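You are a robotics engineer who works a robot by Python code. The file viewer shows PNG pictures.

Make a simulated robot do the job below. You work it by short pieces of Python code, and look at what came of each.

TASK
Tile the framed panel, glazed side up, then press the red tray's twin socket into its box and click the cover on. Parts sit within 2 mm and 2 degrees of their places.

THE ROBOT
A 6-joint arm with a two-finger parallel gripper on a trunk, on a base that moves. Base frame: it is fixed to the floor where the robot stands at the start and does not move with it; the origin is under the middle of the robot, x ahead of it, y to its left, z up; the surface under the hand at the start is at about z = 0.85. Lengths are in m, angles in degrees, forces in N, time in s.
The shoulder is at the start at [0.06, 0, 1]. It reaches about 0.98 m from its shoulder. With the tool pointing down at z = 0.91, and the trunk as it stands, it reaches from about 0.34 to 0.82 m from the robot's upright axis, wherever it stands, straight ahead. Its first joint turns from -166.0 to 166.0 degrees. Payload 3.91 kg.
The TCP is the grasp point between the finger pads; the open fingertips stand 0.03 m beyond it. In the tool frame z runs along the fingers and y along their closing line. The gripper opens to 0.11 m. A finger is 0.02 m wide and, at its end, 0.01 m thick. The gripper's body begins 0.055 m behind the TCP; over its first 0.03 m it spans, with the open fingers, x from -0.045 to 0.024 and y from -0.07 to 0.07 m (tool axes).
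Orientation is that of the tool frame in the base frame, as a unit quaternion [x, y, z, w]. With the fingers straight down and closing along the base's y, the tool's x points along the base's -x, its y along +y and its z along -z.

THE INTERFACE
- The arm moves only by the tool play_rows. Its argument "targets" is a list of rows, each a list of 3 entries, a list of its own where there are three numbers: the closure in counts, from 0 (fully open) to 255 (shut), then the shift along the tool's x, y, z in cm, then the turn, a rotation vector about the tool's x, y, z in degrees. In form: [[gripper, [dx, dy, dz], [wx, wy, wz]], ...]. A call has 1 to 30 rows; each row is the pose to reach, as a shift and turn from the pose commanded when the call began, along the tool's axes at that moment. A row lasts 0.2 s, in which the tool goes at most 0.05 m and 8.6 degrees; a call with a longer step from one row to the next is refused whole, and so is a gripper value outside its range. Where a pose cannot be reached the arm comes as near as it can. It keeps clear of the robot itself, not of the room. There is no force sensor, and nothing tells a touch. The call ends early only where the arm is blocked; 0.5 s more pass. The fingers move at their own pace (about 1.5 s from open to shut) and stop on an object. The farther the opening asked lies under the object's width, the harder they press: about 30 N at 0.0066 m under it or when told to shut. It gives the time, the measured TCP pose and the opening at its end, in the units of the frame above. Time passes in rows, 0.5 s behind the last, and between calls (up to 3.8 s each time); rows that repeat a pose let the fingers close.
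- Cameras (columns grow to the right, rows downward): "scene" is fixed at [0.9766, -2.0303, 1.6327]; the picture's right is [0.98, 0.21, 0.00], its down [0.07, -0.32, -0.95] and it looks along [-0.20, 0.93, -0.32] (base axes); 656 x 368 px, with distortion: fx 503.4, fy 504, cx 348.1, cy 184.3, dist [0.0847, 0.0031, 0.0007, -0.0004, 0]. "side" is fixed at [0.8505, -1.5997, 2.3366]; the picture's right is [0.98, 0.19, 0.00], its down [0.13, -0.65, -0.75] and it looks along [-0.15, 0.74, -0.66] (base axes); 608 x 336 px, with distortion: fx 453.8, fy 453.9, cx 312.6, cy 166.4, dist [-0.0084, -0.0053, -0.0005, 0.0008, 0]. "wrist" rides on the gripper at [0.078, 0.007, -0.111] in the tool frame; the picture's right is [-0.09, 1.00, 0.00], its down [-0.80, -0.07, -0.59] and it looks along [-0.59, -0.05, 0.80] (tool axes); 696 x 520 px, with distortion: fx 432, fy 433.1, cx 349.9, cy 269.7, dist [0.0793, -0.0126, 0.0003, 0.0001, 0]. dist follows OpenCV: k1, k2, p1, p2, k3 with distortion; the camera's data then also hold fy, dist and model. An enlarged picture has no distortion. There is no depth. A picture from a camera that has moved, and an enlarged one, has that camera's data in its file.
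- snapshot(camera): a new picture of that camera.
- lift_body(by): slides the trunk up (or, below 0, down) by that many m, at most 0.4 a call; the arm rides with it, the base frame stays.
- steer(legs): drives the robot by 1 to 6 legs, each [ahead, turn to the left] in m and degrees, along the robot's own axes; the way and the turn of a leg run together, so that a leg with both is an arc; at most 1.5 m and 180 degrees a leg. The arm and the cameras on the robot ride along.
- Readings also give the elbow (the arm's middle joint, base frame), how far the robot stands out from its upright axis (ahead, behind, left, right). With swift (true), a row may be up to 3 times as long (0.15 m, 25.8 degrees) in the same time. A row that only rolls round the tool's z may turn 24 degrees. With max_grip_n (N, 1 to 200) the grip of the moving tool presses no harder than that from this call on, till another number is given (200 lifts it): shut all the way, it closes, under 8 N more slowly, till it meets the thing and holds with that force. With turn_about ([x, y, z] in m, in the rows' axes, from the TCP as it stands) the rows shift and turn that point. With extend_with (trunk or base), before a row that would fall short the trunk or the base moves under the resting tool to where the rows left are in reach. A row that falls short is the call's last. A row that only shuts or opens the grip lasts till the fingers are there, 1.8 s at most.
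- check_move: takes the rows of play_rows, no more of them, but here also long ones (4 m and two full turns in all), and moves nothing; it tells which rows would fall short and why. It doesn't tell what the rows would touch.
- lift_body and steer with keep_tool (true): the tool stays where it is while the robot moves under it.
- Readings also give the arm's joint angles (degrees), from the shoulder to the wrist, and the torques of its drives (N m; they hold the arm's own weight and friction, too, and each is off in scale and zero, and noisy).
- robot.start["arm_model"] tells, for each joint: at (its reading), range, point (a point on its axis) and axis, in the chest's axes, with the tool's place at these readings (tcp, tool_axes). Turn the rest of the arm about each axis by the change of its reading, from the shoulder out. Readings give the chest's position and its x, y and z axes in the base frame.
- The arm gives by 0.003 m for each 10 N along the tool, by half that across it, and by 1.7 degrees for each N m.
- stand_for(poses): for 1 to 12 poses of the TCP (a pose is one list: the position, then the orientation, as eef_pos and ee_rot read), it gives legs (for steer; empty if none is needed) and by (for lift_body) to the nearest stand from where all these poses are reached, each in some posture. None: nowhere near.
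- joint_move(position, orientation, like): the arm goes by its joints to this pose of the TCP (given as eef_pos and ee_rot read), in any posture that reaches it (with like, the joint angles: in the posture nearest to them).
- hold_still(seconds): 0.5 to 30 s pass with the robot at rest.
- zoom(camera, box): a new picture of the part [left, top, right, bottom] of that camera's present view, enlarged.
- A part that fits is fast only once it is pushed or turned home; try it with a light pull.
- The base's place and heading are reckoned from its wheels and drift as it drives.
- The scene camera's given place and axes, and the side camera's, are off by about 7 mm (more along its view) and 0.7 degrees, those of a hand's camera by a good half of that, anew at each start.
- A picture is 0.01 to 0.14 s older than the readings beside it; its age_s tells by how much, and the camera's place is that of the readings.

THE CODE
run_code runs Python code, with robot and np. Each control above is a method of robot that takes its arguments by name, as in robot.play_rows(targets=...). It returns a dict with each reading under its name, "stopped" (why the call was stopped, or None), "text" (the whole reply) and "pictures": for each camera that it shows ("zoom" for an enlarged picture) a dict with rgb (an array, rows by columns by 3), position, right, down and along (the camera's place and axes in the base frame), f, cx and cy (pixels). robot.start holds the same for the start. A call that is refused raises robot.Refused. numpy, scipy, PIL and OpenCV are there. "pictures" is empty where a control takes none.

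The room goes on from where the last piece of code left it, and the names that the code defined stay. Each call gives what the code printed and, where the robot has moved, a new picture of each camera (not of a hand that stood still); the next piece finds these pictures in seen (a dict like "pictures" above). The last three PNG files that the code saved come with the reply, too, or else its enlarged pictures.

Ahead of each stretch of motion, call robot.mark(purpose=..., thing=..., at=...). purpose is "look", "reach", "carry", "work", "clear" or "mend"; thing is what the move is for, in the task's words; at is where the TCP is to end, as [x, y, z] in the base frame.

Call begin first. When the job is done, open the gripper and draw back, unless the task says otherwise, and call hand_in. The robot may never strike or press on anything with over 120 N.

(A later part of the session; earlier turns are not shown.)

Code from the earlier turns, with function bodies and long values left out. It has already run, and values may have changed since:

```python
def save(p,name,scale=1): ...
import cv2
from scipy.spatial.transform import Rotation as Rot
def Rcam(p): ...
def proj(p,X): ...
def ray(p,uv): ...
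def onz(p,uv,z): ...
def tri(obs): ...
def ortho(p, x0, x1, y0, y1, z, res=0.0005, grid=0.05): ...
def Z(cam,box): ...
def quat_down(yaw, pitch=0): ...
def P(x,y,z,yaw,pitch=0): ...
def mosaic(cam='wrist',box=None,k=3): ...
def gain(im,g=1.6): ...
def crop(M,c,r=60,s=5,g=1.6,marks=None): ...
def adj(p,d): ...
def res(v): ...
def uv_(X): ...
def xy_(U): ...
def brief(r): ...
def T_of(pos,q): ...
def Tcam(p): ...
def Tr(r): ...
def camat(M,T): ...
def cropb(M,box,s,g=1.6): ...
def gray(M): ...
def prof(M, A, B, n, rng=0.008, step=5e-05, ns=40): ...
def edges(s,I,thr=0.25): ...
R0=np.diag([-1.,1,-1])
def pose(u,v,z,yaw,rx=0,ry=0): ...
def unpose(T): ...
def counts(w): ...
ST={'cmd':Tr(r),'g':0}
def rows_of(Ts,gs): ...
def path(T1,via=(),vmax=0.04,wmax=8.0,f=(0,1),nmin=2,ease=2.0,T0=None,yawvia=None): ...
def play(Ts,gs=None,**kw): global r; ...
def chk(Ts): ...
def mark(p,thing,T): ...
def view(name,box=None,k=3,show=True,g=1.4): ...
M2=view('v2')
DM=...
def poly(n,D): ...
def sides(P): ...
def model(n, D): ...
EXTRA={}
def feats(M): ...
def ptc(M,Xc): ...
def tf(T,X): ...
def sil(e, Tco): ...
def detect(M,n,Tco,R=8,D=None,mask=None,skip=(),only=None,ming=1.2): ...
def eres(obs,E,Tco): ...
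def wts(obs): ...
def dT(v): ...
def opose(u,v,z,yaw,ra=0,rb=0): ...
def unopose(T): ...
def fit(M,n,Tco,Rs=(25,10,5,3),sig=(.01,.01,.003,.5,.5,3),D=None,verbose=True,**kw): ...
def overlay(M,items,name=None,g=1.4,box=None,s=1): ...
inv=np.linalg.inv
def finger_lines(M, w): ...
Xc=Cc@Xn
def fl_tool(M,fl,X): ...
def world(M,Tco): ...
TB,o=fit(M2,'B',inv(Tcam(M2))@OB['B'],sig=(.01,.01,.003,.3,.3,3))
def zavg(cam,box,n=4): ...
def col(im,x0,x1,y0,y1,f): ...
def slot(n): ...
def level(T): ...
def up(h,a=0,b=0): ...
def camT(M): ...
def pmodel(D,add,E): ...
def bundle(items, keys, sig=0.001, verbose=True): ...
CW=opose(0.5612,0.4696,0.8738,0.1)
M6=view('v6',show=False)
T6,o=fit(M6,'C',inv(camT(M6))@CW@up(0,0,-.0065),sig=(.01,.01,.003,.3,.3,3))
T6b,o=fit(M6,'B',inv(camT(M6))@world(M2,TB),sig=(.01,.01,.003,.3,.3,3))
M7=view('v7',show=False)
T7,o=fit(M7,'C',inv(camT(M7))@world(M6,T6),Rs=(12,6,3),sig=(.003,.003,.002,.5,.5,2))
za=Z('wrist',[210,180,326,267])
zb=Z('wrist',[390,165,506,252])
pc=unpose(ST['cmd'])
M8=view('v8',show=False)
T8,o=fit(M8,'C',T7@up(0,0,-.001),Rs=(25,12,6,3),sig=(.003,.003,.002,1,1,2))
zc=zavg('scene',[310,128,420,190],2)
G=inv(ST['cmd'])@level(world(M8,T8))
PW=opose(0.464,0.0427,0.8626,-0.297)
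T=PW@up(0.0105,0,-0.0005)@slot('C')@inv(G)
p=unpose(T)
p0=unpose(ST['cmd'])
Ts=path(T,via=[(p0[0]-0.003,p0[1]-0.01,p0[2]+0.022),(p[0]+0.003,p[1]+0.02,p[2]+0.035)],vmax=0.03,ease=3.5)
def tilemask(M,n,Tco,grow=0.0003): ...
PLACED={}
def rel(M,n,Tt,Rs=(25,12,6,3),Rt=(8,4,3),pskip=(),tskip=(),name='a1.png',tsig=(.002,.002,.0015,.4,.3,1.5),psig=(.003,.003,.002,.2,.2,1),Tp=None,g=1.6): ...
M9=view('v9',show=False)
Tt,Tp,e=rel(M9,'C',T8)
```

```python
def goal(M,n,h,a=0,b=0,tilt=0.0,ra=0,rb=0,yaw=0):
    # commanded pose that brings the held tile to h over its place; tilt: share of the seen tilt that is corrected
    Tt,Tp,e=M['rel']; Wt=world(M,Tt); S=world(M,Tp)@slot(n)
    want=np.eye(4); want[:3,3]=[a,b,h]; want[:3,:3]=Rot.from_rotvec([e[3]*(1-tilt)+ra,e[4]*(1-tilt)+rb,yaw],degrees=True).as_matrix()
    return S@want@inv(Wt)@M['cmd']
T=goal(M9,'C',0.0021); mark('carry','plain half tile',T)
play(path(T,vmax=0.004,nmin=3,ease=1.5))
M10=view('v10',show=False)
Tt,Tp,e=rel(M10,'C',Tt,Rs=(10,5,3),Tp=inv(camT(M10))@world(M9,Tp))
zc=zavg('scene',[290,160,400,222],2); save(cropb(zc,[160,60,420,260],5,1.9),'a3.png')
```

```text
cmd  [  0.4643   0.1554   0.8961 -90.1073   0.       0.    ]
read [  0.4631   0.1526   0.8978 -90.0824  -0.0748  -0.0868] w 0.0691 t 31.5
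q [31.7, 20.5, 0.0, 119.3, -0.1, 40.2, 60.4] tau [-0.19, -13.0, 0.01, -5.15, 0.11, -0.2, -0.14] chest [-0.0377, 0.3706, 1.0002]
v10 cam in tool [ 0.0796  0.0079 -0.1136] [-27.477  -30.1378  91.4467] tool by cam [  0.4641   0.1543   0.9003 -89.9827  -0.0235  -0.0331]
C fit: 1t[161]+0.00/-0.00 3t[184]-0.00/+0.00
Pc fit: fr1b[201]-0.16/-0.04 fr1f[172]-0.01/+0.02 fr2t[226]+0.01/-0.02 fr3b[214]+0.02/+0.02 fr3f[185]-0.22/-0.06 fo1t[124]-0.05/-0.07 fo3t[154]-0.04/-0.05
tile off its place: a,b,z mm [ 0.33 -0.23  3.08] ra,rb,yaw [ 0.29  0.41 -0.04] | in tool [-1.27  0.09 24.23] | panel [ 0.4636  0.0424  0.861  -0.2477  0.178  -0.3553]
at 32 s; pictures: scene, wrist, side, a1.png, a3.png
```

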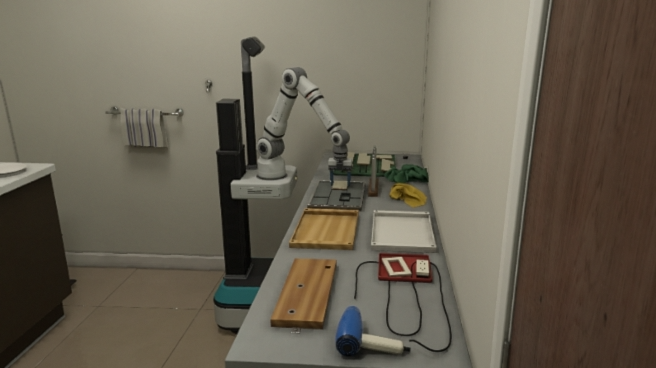

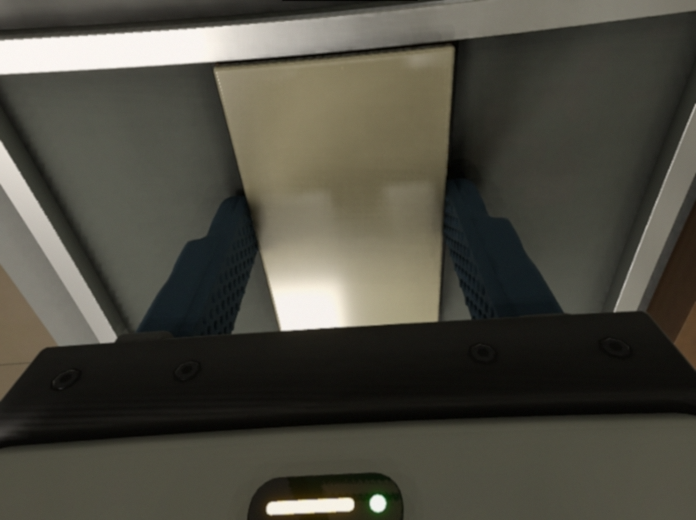

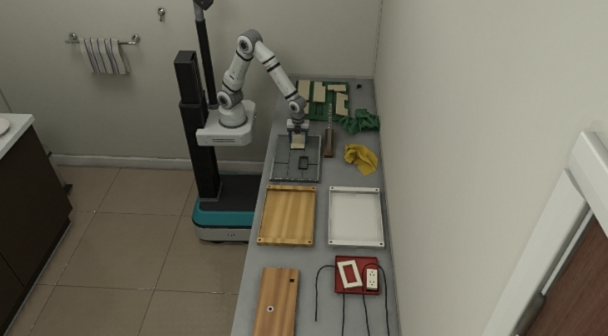

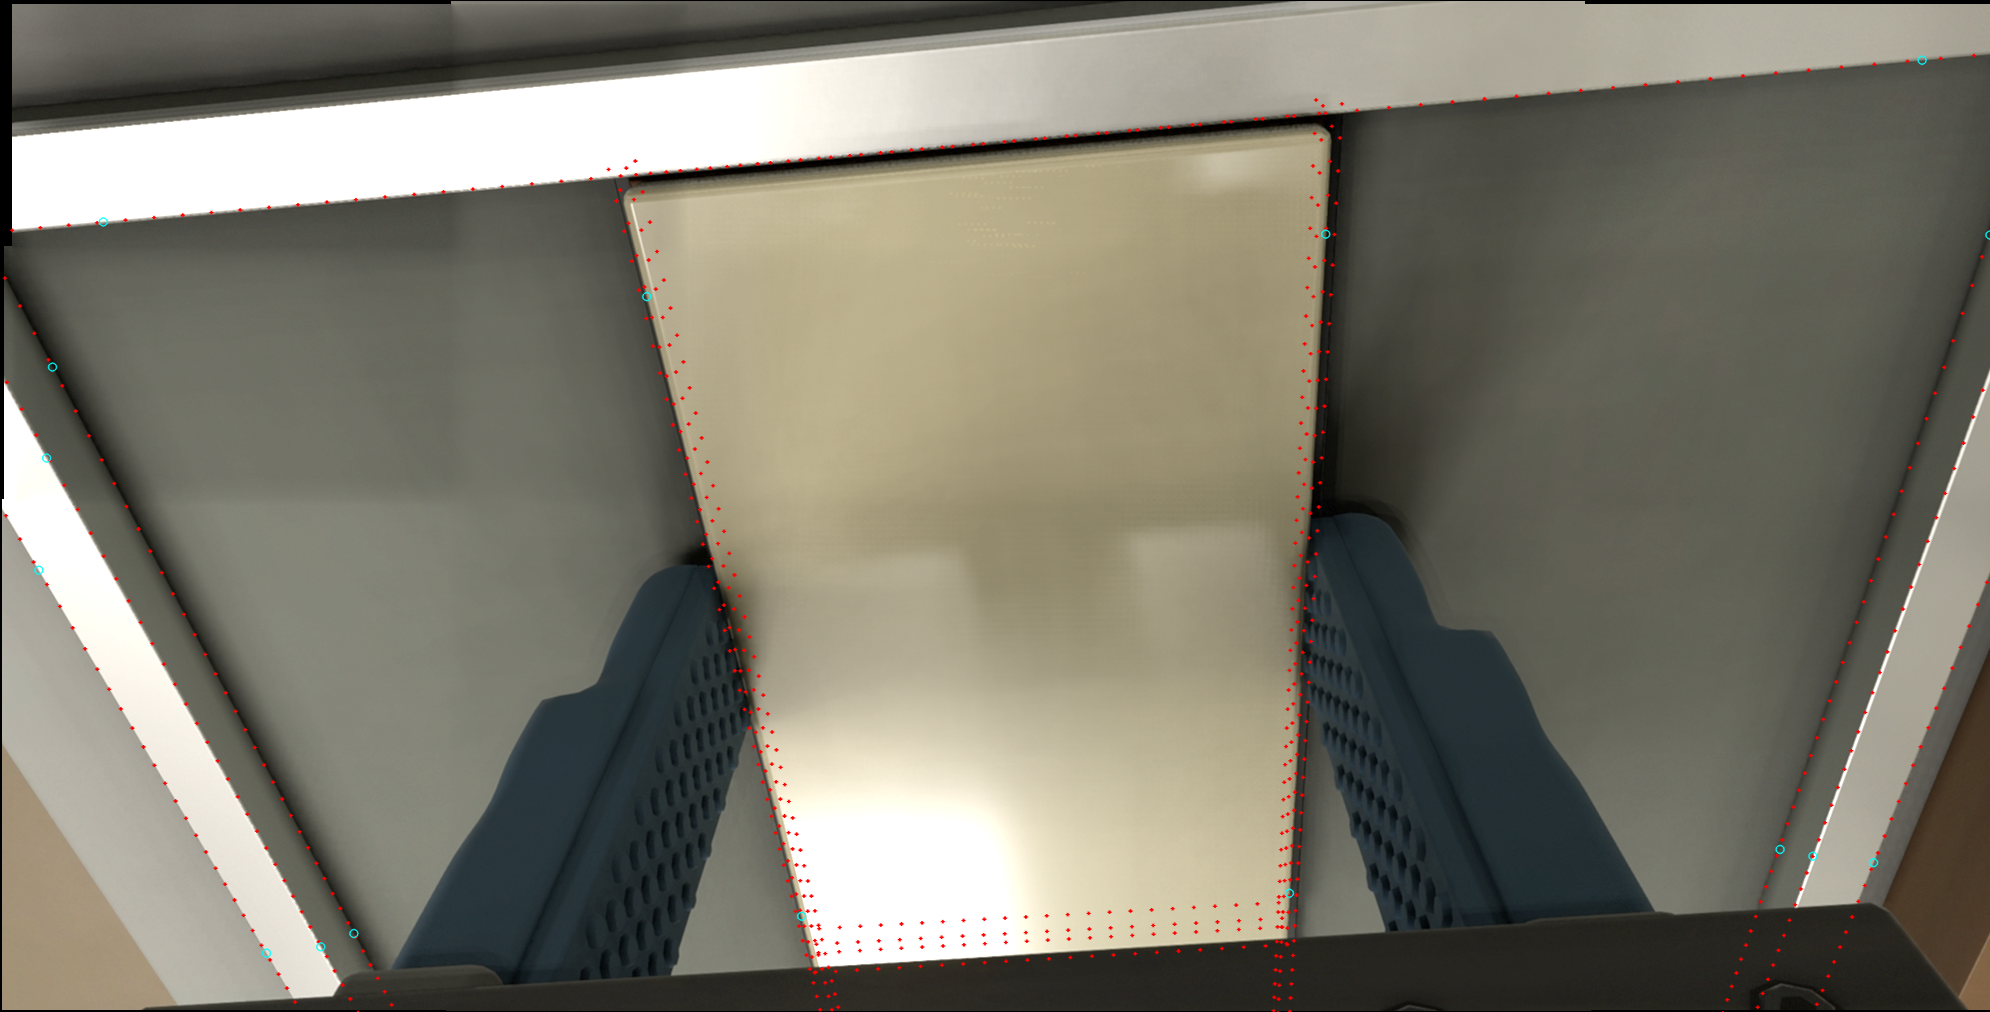

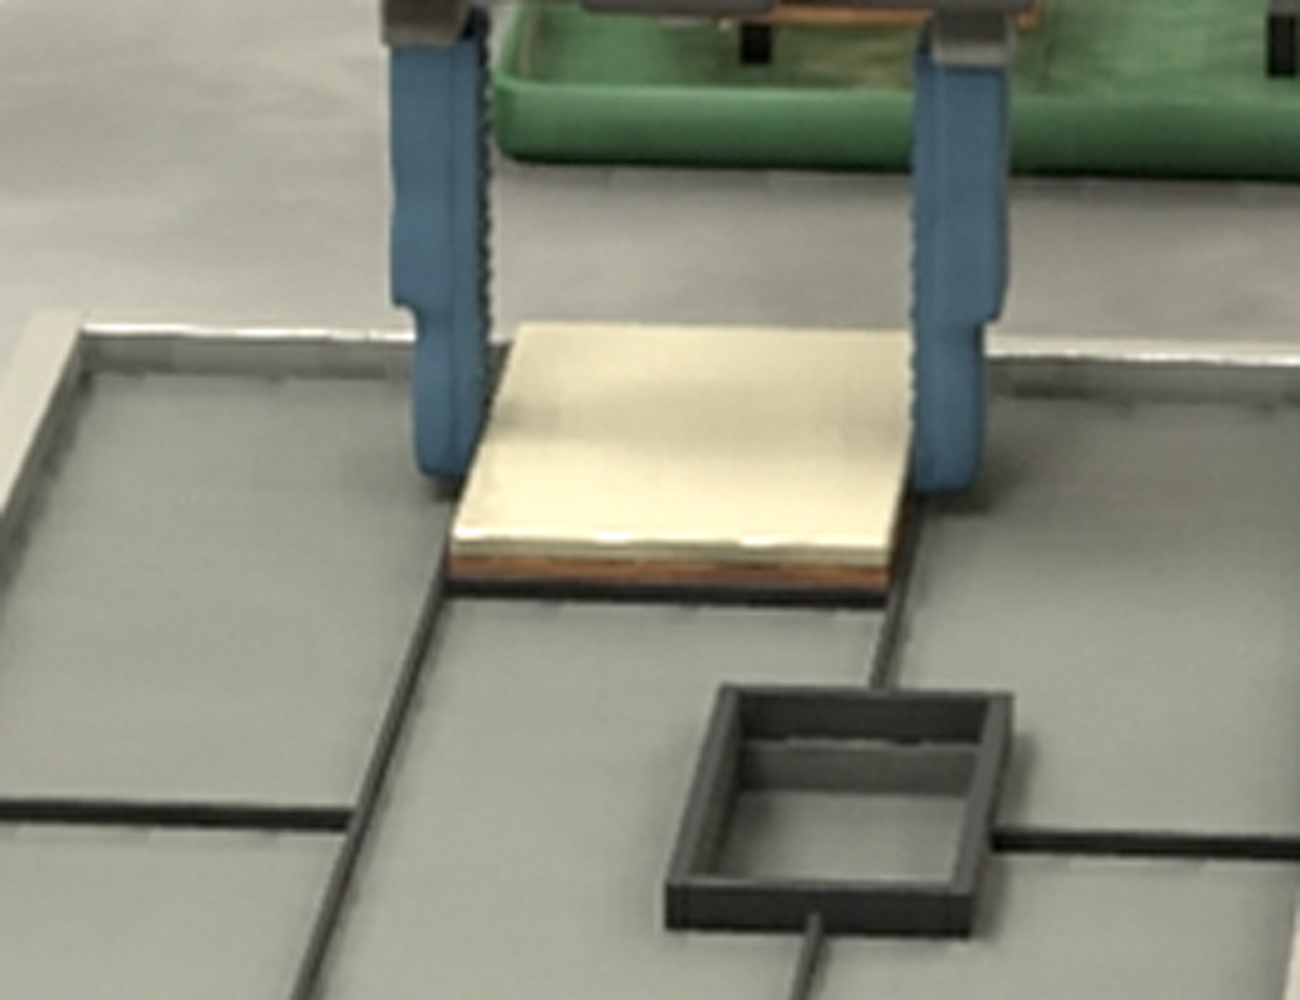

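```python
T=goal(M10,'C',0.0018); mark('carry','plain half tile',T)
Ts=path(T,nmin=2,ease=1)
play(Ts+[T],[ST['g']]*2+[counts(0.082)])
M11=view('v11',show=False)
Tt,Tp,e=rel(M11,'C',Tt@up(-.0015),Rs=(10,5,3),Rt=(15,8,4,3),Tp=inv(camT(M11))@world(M10,Tp),tsig=(.002,.002,.003,1,1,1.5))
zc=zavg('scene',[290,160,400,222],2); save(cropb(zc,[160,60,420,260],5,1.9),'a3.png')
```

```text
cmd  [  0.464    0.1557   0.8949 -90.0695  -0.0002  -0.0001]
read [  0.4636   0.1545   0.8953 -90.0824  -0.0748  -0.0868] w 0.0826 t 32.6
q [31.7, 20.8, 0.0, 119.4, 0.0, 39.9, 60.3] tau [-0.36, -13.08, 0.24, -5.24, -0.04, -0.12, -0.09] chest [-0.0377, 0.3707, 1.0001]
v11 cam in tool [ 0.0777  0.0068 -0.1139] [-27.3966 -30.2231  91.5669] tool by cam [  0.4632   0.1543   0.8981 -90.1277   0.036   -0.0243]
C fit: 1t[179]+0.00/-0.00 3t[206]-0.00/+0.00
Pc fit: r13t[173]-0.12/-0.14 r2b1t[195]-0.08/-0.10 fr1b[191]-0.16/-0.05 fr1f[159]-0.03/+0.03 fr2t[239]+0.02/-0.02 fr3b[182]+0.00/+0.00 fr3f[165]-0.23/-0.09 fo1t[111]-0.03/-0.05 fo3t[143]-0.03/-0.04
tile off its place: a,b,z mm [ 0.5  -0.29 -0.26] ra,rb,yaw [0.09 0.39 0.08] | in tool [-1.27  0.36 25.06] | panel [ 0.4634  0.0427  0.8624 -0.2302  0.1076 -0.3372]
at 33 s; pictures: scene, wrist, side, a1.png, a3.png
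```

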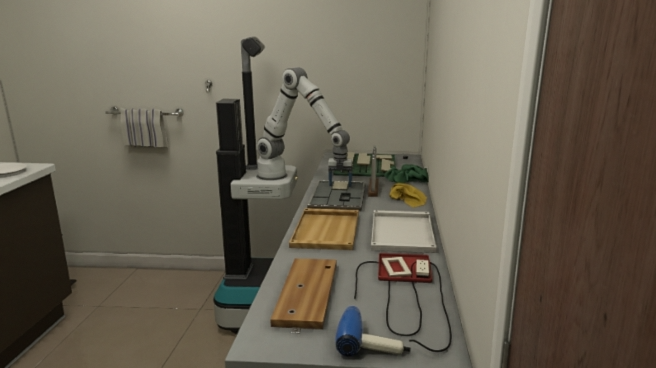

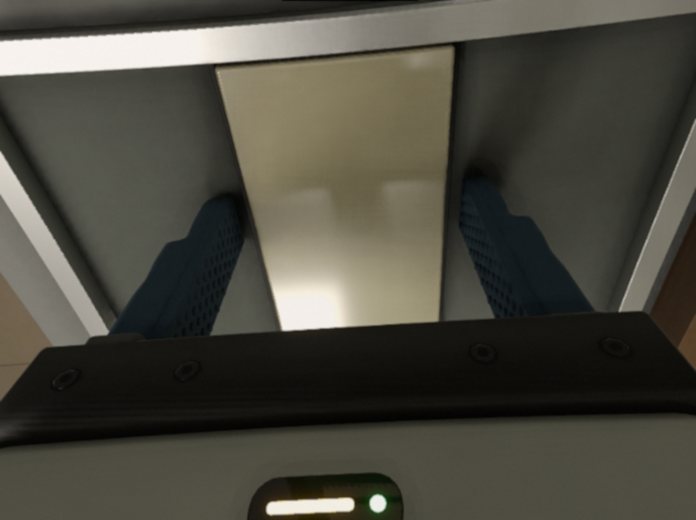

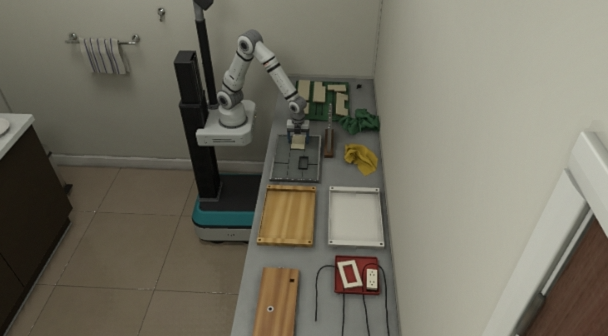

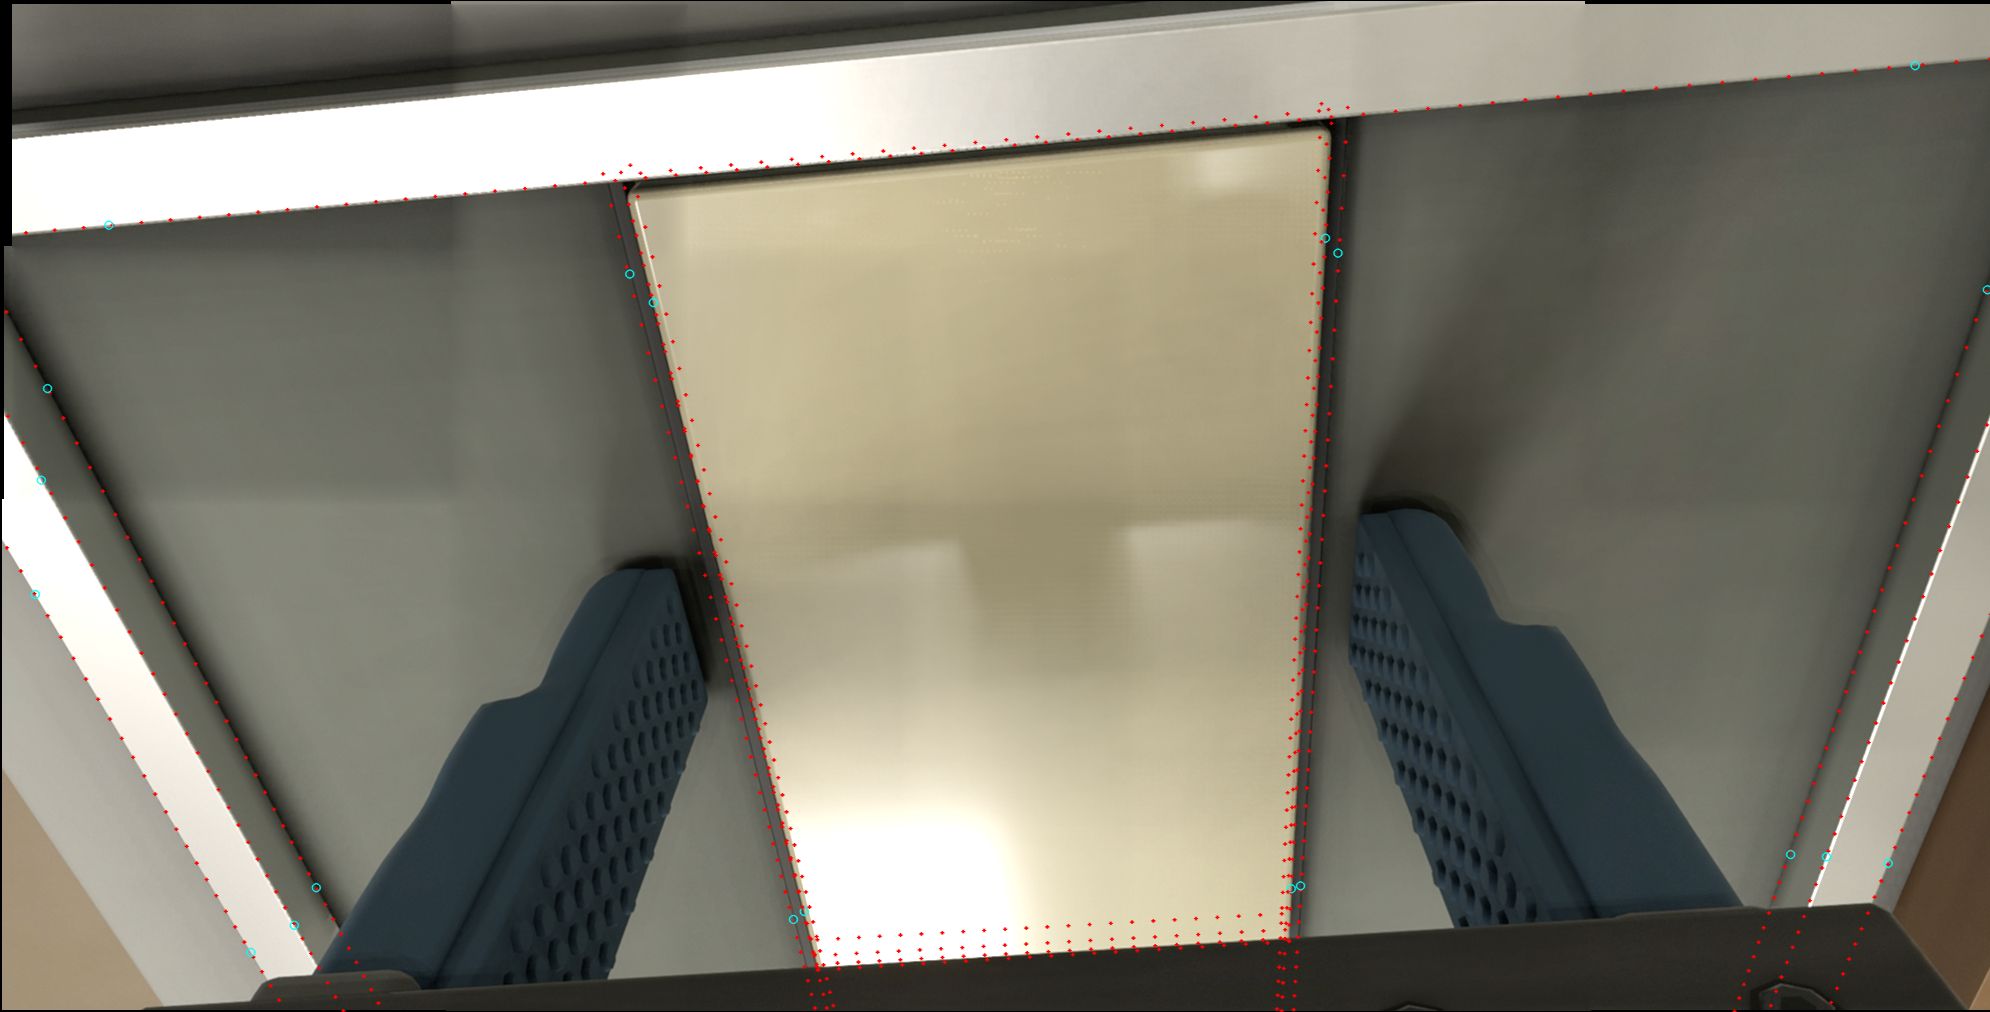

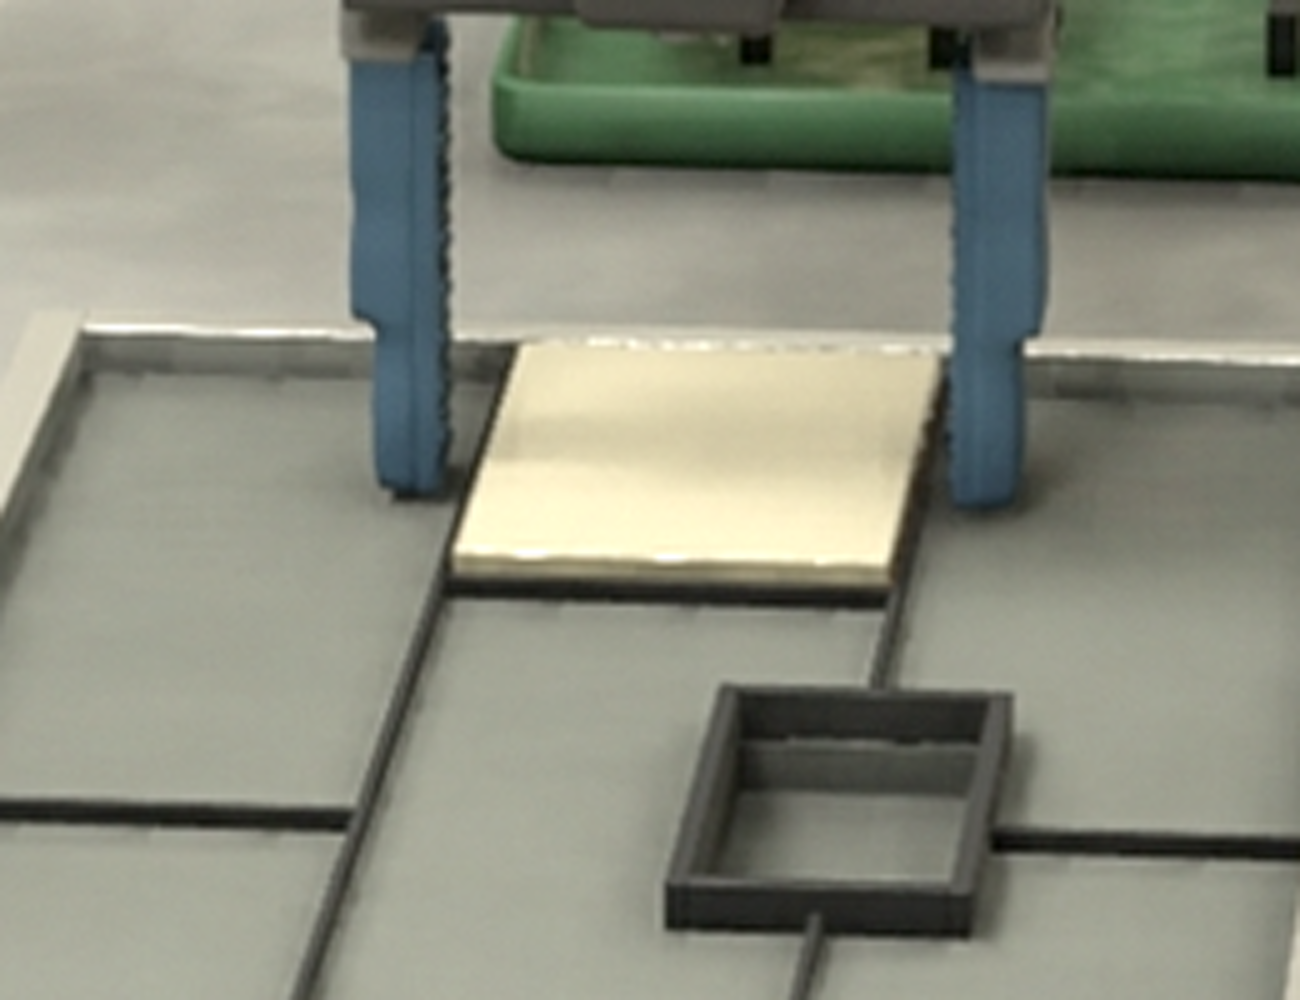

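```python
PLACED['C']=slot('C')@up(0,0.0005,-0.0002)
DM.update(e1=-.0405,e2=.0525,nD=.051,nF=.039)
zs=zavg('side',[285,70,386,126],2); zc=zavg('scene',[315,135,425,197],2)
for z in (zs,zc): z['rgb']=z['rgb'].astype(np.uint8)
E0=opose(0.682,0.533,0.8685,0,0,13)
res_=[]
for z in (zs,zc):
    T_,o=fit(z,'E',inv(Tcam(z))@E0,Rs=(12,6,3,2),sig=(.004,.004,.002,.1,4,2)); print(unopose(Tcam(z)@T_)); res_.append(overlay(z,[('E',T_,o)],box=[330,20,600,320],s=3))
    for n_,W0 in (('C',None),('D',opose(.5467,.6585,.871,180)),('F',opose(.651,.707,.871,90))):
        if W0 is None: continue
        T_,o=fit(z,n_,inv(Tcam(z))@W0,Rs=(12,6,3,2),sig=(.004,.004,.0001,.05,.05,2),verbose=False); print('  ',n_,unopose(Tcam(z)@T_))
save(np.hstack(res_),'a1.png')
T_,o=fit(M8,'E',inv(camT(M8))@opose(0.695,0.524,0.871,0,0,13),Rs=(60,30,12,5,3),sig=(.005,.005,.001,.2,.5,2)); print(unopose(world(M8,T_)))
overlay(M8,[('E',T_,o)],'a2.png',box=[1400,0,2030,1000])
```

```text
E fit: 0b[103]+0.00/+0.06 1t[111]+0.03/+0.07 2t[32]+0.37/+0.40 3t[174]-0.14/+0.08 4b[32]+0.47/+0.57 5t[105]+0.15/-0.03 6t[129]-0.00/+0.06 7b[431]+0.11/+0.07
[ 0.6814  0.5148  0.8822 -0.6947 -0.3241 14.2863]
   D [   0.5458    0.6614    0.871  -179.9434   -0.2823    0.0203]
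   F [ 0.6494  0.7067  0.871  93.7376 -0.0135 -0.4359]
E fit: 0b[59]+0.09/-0.04 1t[54]+1.47/-1.08 2t[15]+0.98/+0.24 3t[175]+0.02/+0.33 4b[33]+0.32/+0.67 5t[105]+0.12/-0.12 6t[128]+0.02/+0.07 7b[430]+0.04/+0.10
[ 0.6818  0.5194  0.8736 -0.6184 -0.163  14.2567]
   D [  0.5452   0.6661   0.871  179.999   -0.0899   0.0174]
   F [ 0.6514  0.7124  0.871  90.8474 -0.0725 -0.0252]
E fit: 0t[95]+0.02/-0.03 7b[198]-0.01/+0.01
[ 0.6948  0.5287  0.8709 -0.879  -0.1052 14.1743]
at 33 s; pictures: a1.png, a2.png
```

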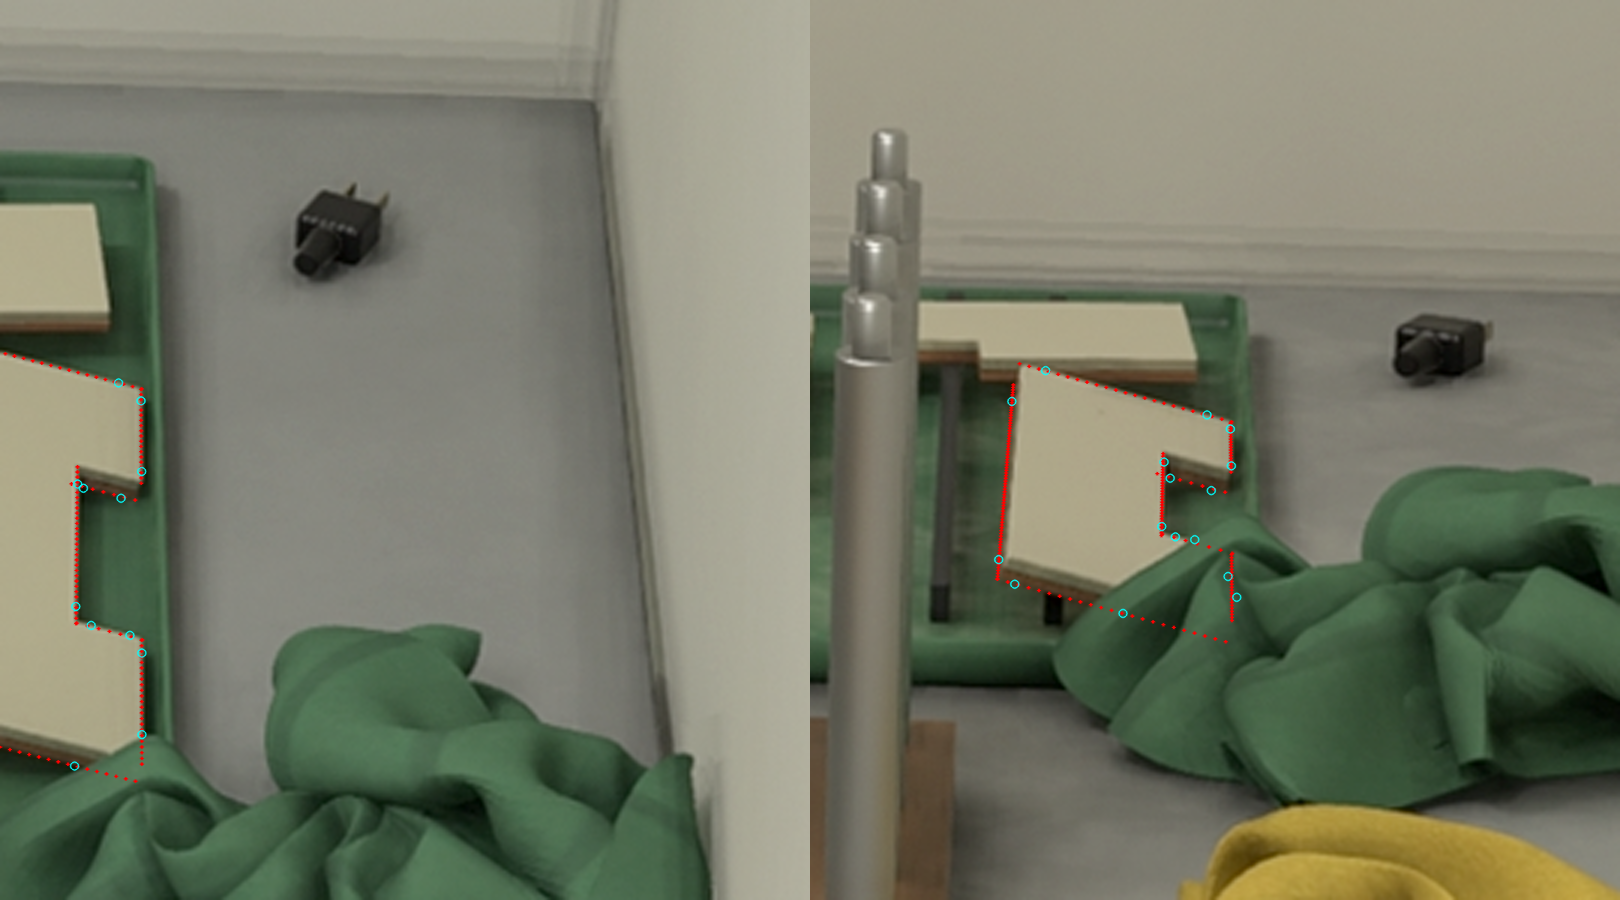

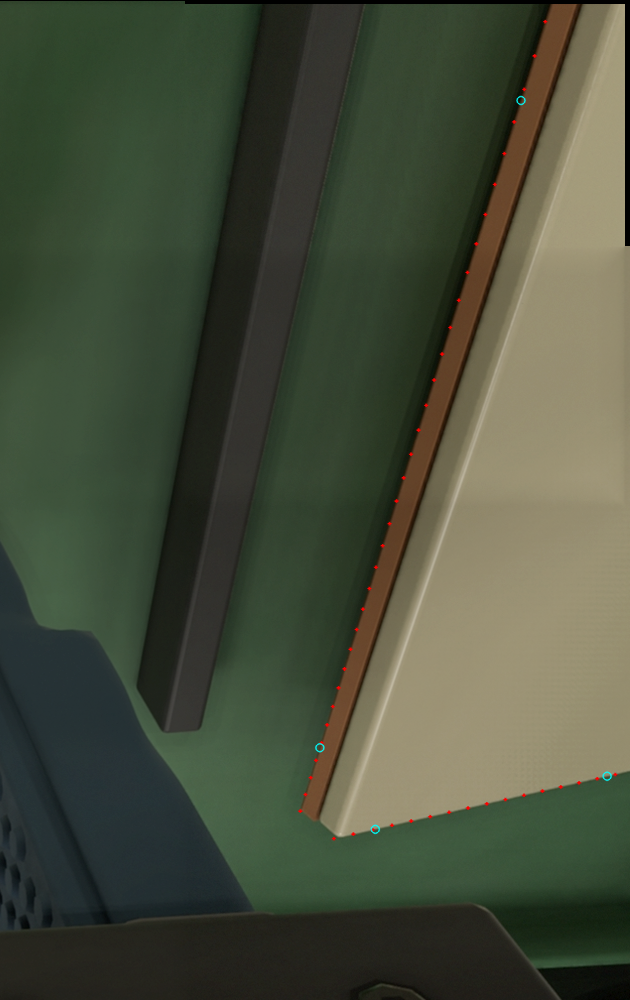

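```python
def grasp_in_obj(a,b,d,yaw=-90):
    T=np.eye(4); T[:3,:3]=Rot.from_euler('z',yaw,degrees=True).as_matrix()@R0; T[:3,3]=[a,b,0.03-d]; return T
def back(T,h):
    D=np.eye(4); D[2,3]=-h; return T@D
PEGS=tf(PW@inv(opose(0.4535,0.0478,0.8625,-0.1)),xy_([[0.613,v,1.044] for v in (0.0866,0.146,0.206,0.266)]))
def boxpts(x0,x1,y0,y1,z0,z1,s=0.01):
    g=[np.linspace(a,b,max(2,int((b-a)/s)+1)) for a,b in((x0,x1),(y0,y1),(z0,z1))]; return np.stack(np.meshgrid(*g),-1).reshape(-1,3)
HAND=np.r_[boxpts(-.025,.025,-.062,.062,-.12,-.05),boxpts(-.046,0,-.02,.02,-.1,-.05),boxpts(.03,.105,-.02,.03,-.16,-.09),boxpts(-.045,.045,-.045,.045,-.25,-.12),boxpts(-.01,.01,-.06,.06,-.05,.03)]
def pegclear(Ts,extra=None):
    out=[]
    for T in Ts:
        X=tf(T,HAND if extra is None else np.r_[HAND,extra]); d=np.linalg.norm(X[:,None,:2]-PEGS[None,:,:2],axis=2)-0.009; dz=np.maximum(X[:,2:3]-PEGS[None,:,2],0)
        out.append(np.hypot(np.maximum(d,0),dz).min())
    return np.round(np.array(out)*1000)
EW=opose(0.695,0.529,0.871,-0.85,0,14.2)
Tg=EW@grasp_in_obj(-0.011,-0.001,0.0053); T=back(Tg,0.025); p=unpose(T); p0=unpose(ST['cmd']); print(p)
Ts=path(T,via=[(p0[0],p0[1],p0[2]+0.06),(0.52,0.44,0.965),(p[0]+0.008,p[1],p[2]+0.035)],vmax=0.042,ease=3,f=(0.3,0.95))
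print(np.array([unpose(t)[:3] for t in Ts]).T,pegclear(Ts))
if pegclear(Ts).min()>25:
    mark('clear','plain half tile',Ts[2])
    mark('reach','tile with the middle notch',Tg)
    play(Ts,[ST['g']]*4+[counts(0.066)]*(len(Ts)-4))
    M12=view('v12',show=False)
    T12,o=fit(M12,'E',inv(camT(M12))@EW,Rs=(30,12,5,3),sig=(.005,.005,.003,.5,.5,2)); print(unopose(world(M12,T12)))
    overlay(M12,[('E',T12,o)],'a1.png')
```

```text
[  0.6965   0.528    0.9219 -90.85    14.2      0.    ]
[[0.464  0.4655 0.4705 0.4778 0.4854 0.4931 0.5029 0.5166 0.5353 0.5596 0.5899 0.6249 0.6603 0.6879 0.6971 0.6965]
 [0.1561 0.1633 0.1887 0.2258 0.2644 0.3033 0.3418 0.3791 0.4142 0.4456 0.4712 0.49   0.5073 0.5215 0.5276 0.528 ]
 [0.9015 0.9198 0.9399 0.952  0.9578 0.9601 0.9614 0.9622 0.9627 0.9626 0.9618 0.9602 0.9553 0.9442 0.9284 0.9219]] [ 89.  87.  83.  75.  68.  62.  71.  90. 109. 134. 156. 175. 194. 213. 221. 221.]
cmd  [  0.6965   0.528    0.9219 -90.85    14.2      0.    ]
read [  0.6967   0.5246   0.9216 -91.1614  14.0984  -0.3049] w 0.0663 t 36.2
q [-10.9, 49.6, 0.0, 63.6, 3.1, 80.6, 103.1] tau [-0.49, -20.5, 0.02, -6.72, 0.07, 0.11, -0.08] chest [-0.0377, 0.3706, 1.0002]
v12 cam in tool [ 0.0807  0.0062 -0.1129] [-27.743  -30.0156  91.4388] tool by cam [  0.697    0.5271   0.9236 -90.9862  13.9238  -0.309 ]
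E fit: 1t[36]-0.02/+0.02 2b[29]-0.00/-0.03 3t[174]-0.04/-0.04 4t[33]+0.00/-0.02 5t[6]+0.12/+0.12 7t[285]-0.01/-0.04
[ 0.6942  0.5294  0.8704 -0.5505  0.1641 13.6506]
at 36 s; pictures: scene, wrist, side, a1.png
```

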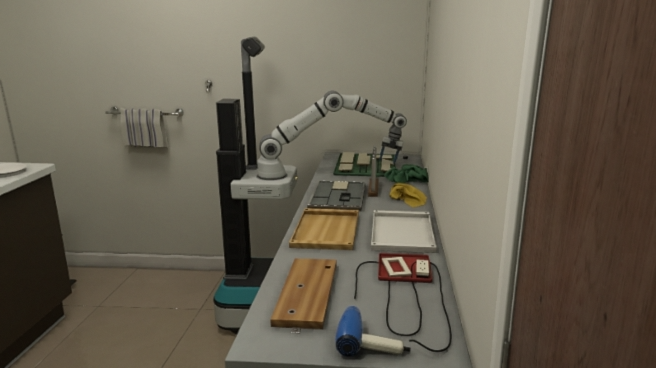

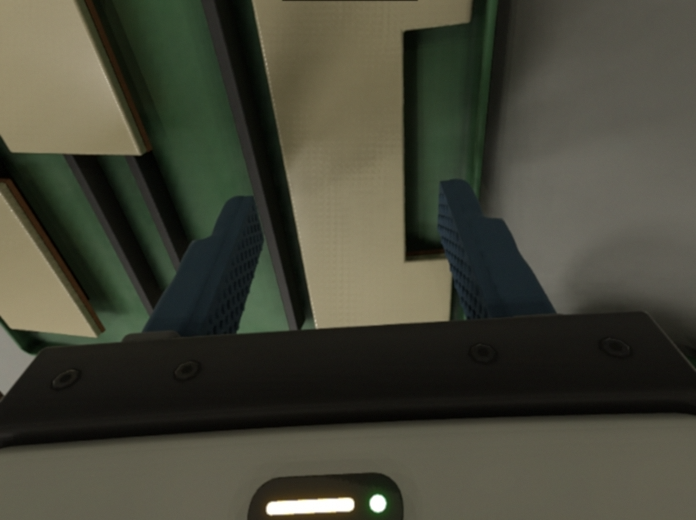

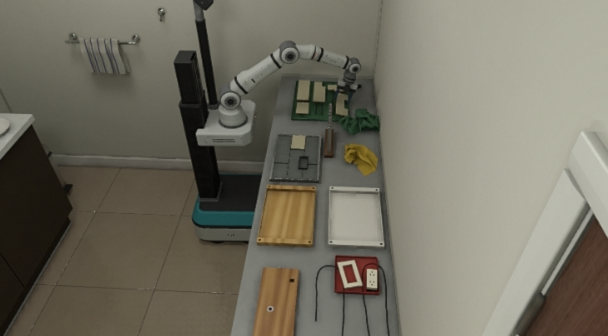

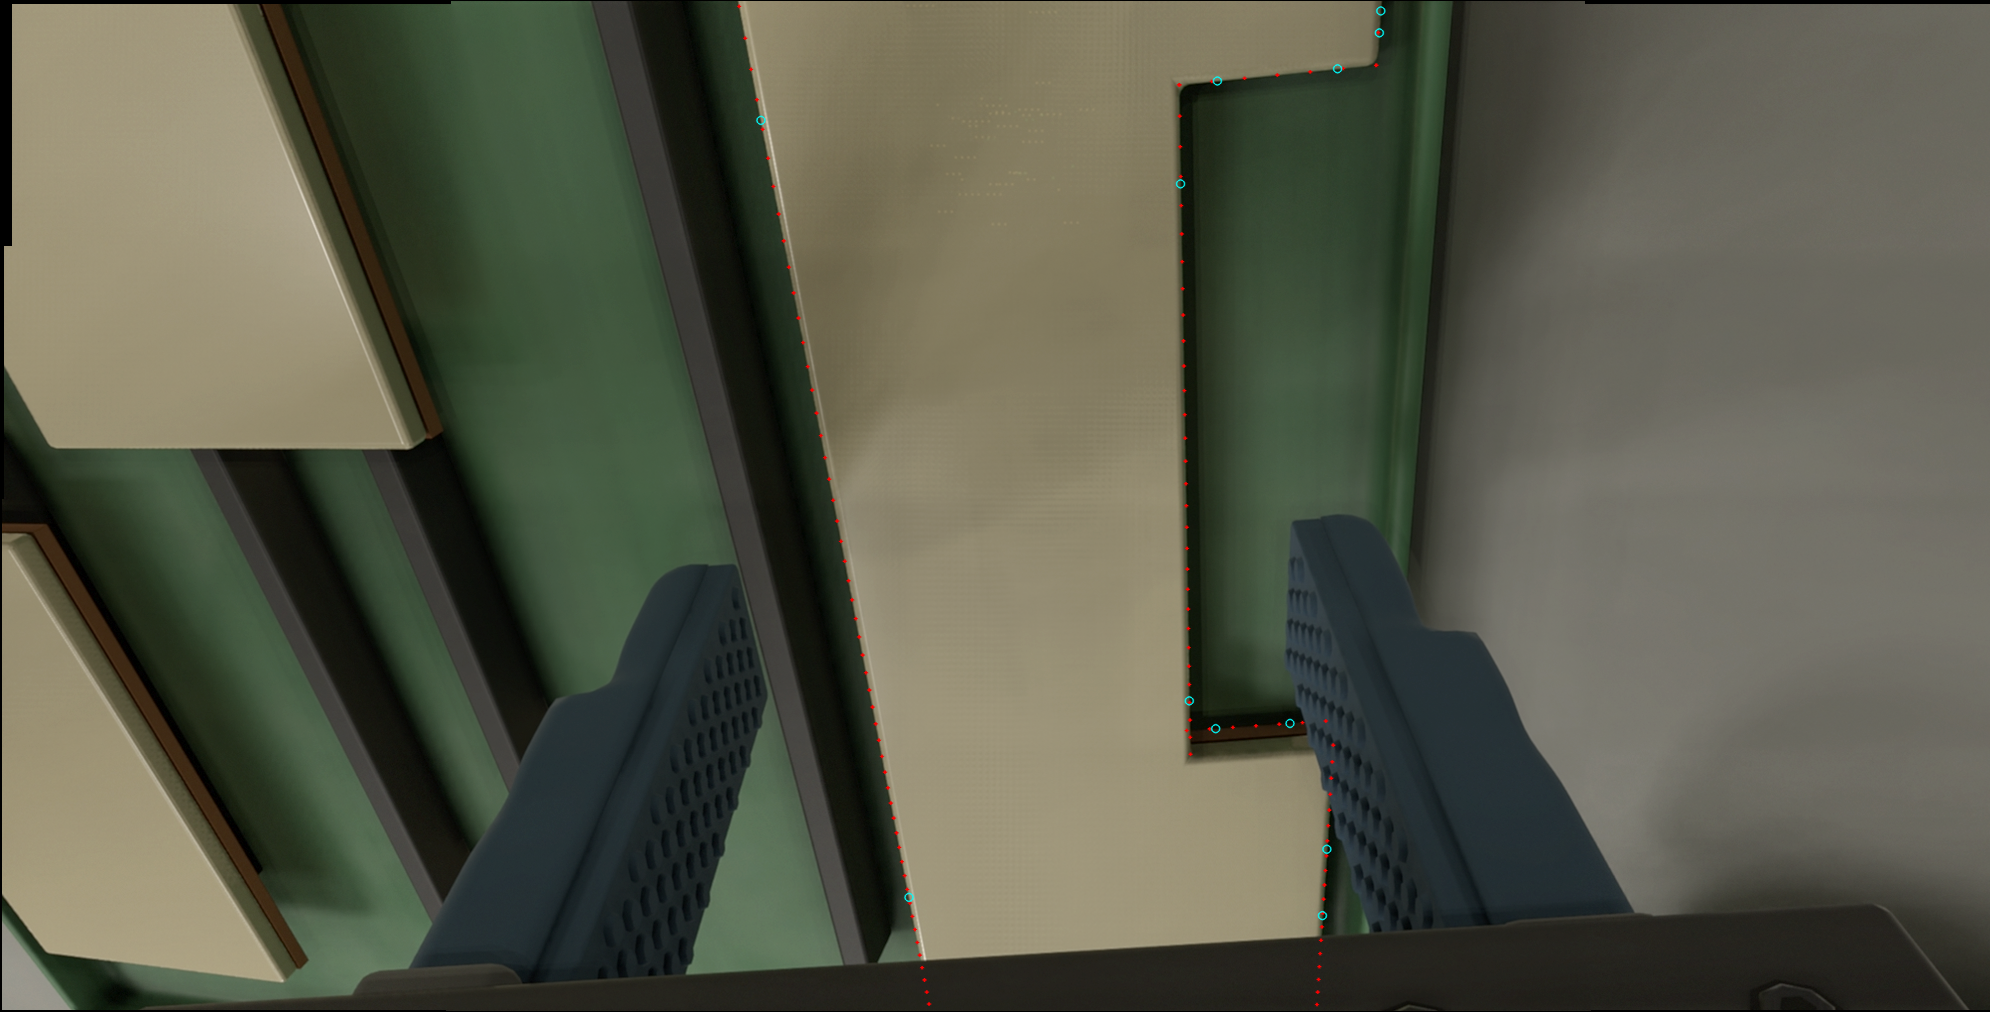

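```python
p=unopose(world(M12,T12)); EW=opose(p[0],p[1],p[2],p[3],0,14.0)
Tg=EW@grasp_in_obj(-0.011,-0.001,0.0052)
mark('reach','tile with the middle notch',Tg)
play(path(Tg,vmax=0.012,nmin=4))
M13=view('v13',show=False)
T13,o=fit(M13,'E',inv(camT(M13))@world(M12,T12),Rs=(20,10,5,3),sig=(.003,.003,.002,.4,.3,2)); print(unopose(world(M13,T13)),'in tool',tf(Xc@T13,[-.011,-.001,0]))
overlay(M13,[('E',T13,o)],'a1.png')
```

```text
cmd  [  0.6895   0.5284   0.8971 -90.5505  14.       0.    ]
read [  0.6894   0.5298   0.897  -90.7487  14.0313  -0.3409] w 0.0663 t 37.7
q [-11.3, 49.9, 0.0, 66.8, 3.1, 77.0, 102.7] tau [-0.25, -20.42, 0.27, -7.01, 0.04, 0.18, -0.07] chest [-0.0376, 0.3707, 1.0002]
v13 cam in tool [ 0.0755  0.0068 -0.1134] [-27.5926 -30.0854  91.3563] tool by cam [  0.6901   0.5273   0.8993 -90.5388  14.0126  -0.2854]
E fit: 2b[29]+0.02/-0.04 3t[174]-0.03/-0.05 4t[32]+0.01/-0.02 5t[16]+0.04/+0.06 7t[244]-0.01/-0.04
[ 0.6943  0.5272  0.8692 -0.7891  0.183  13.5165] in tool [-0.0021  0.0003  0.026 ]
at 38 s; pictures: scene, wrist, side, a1.png
```

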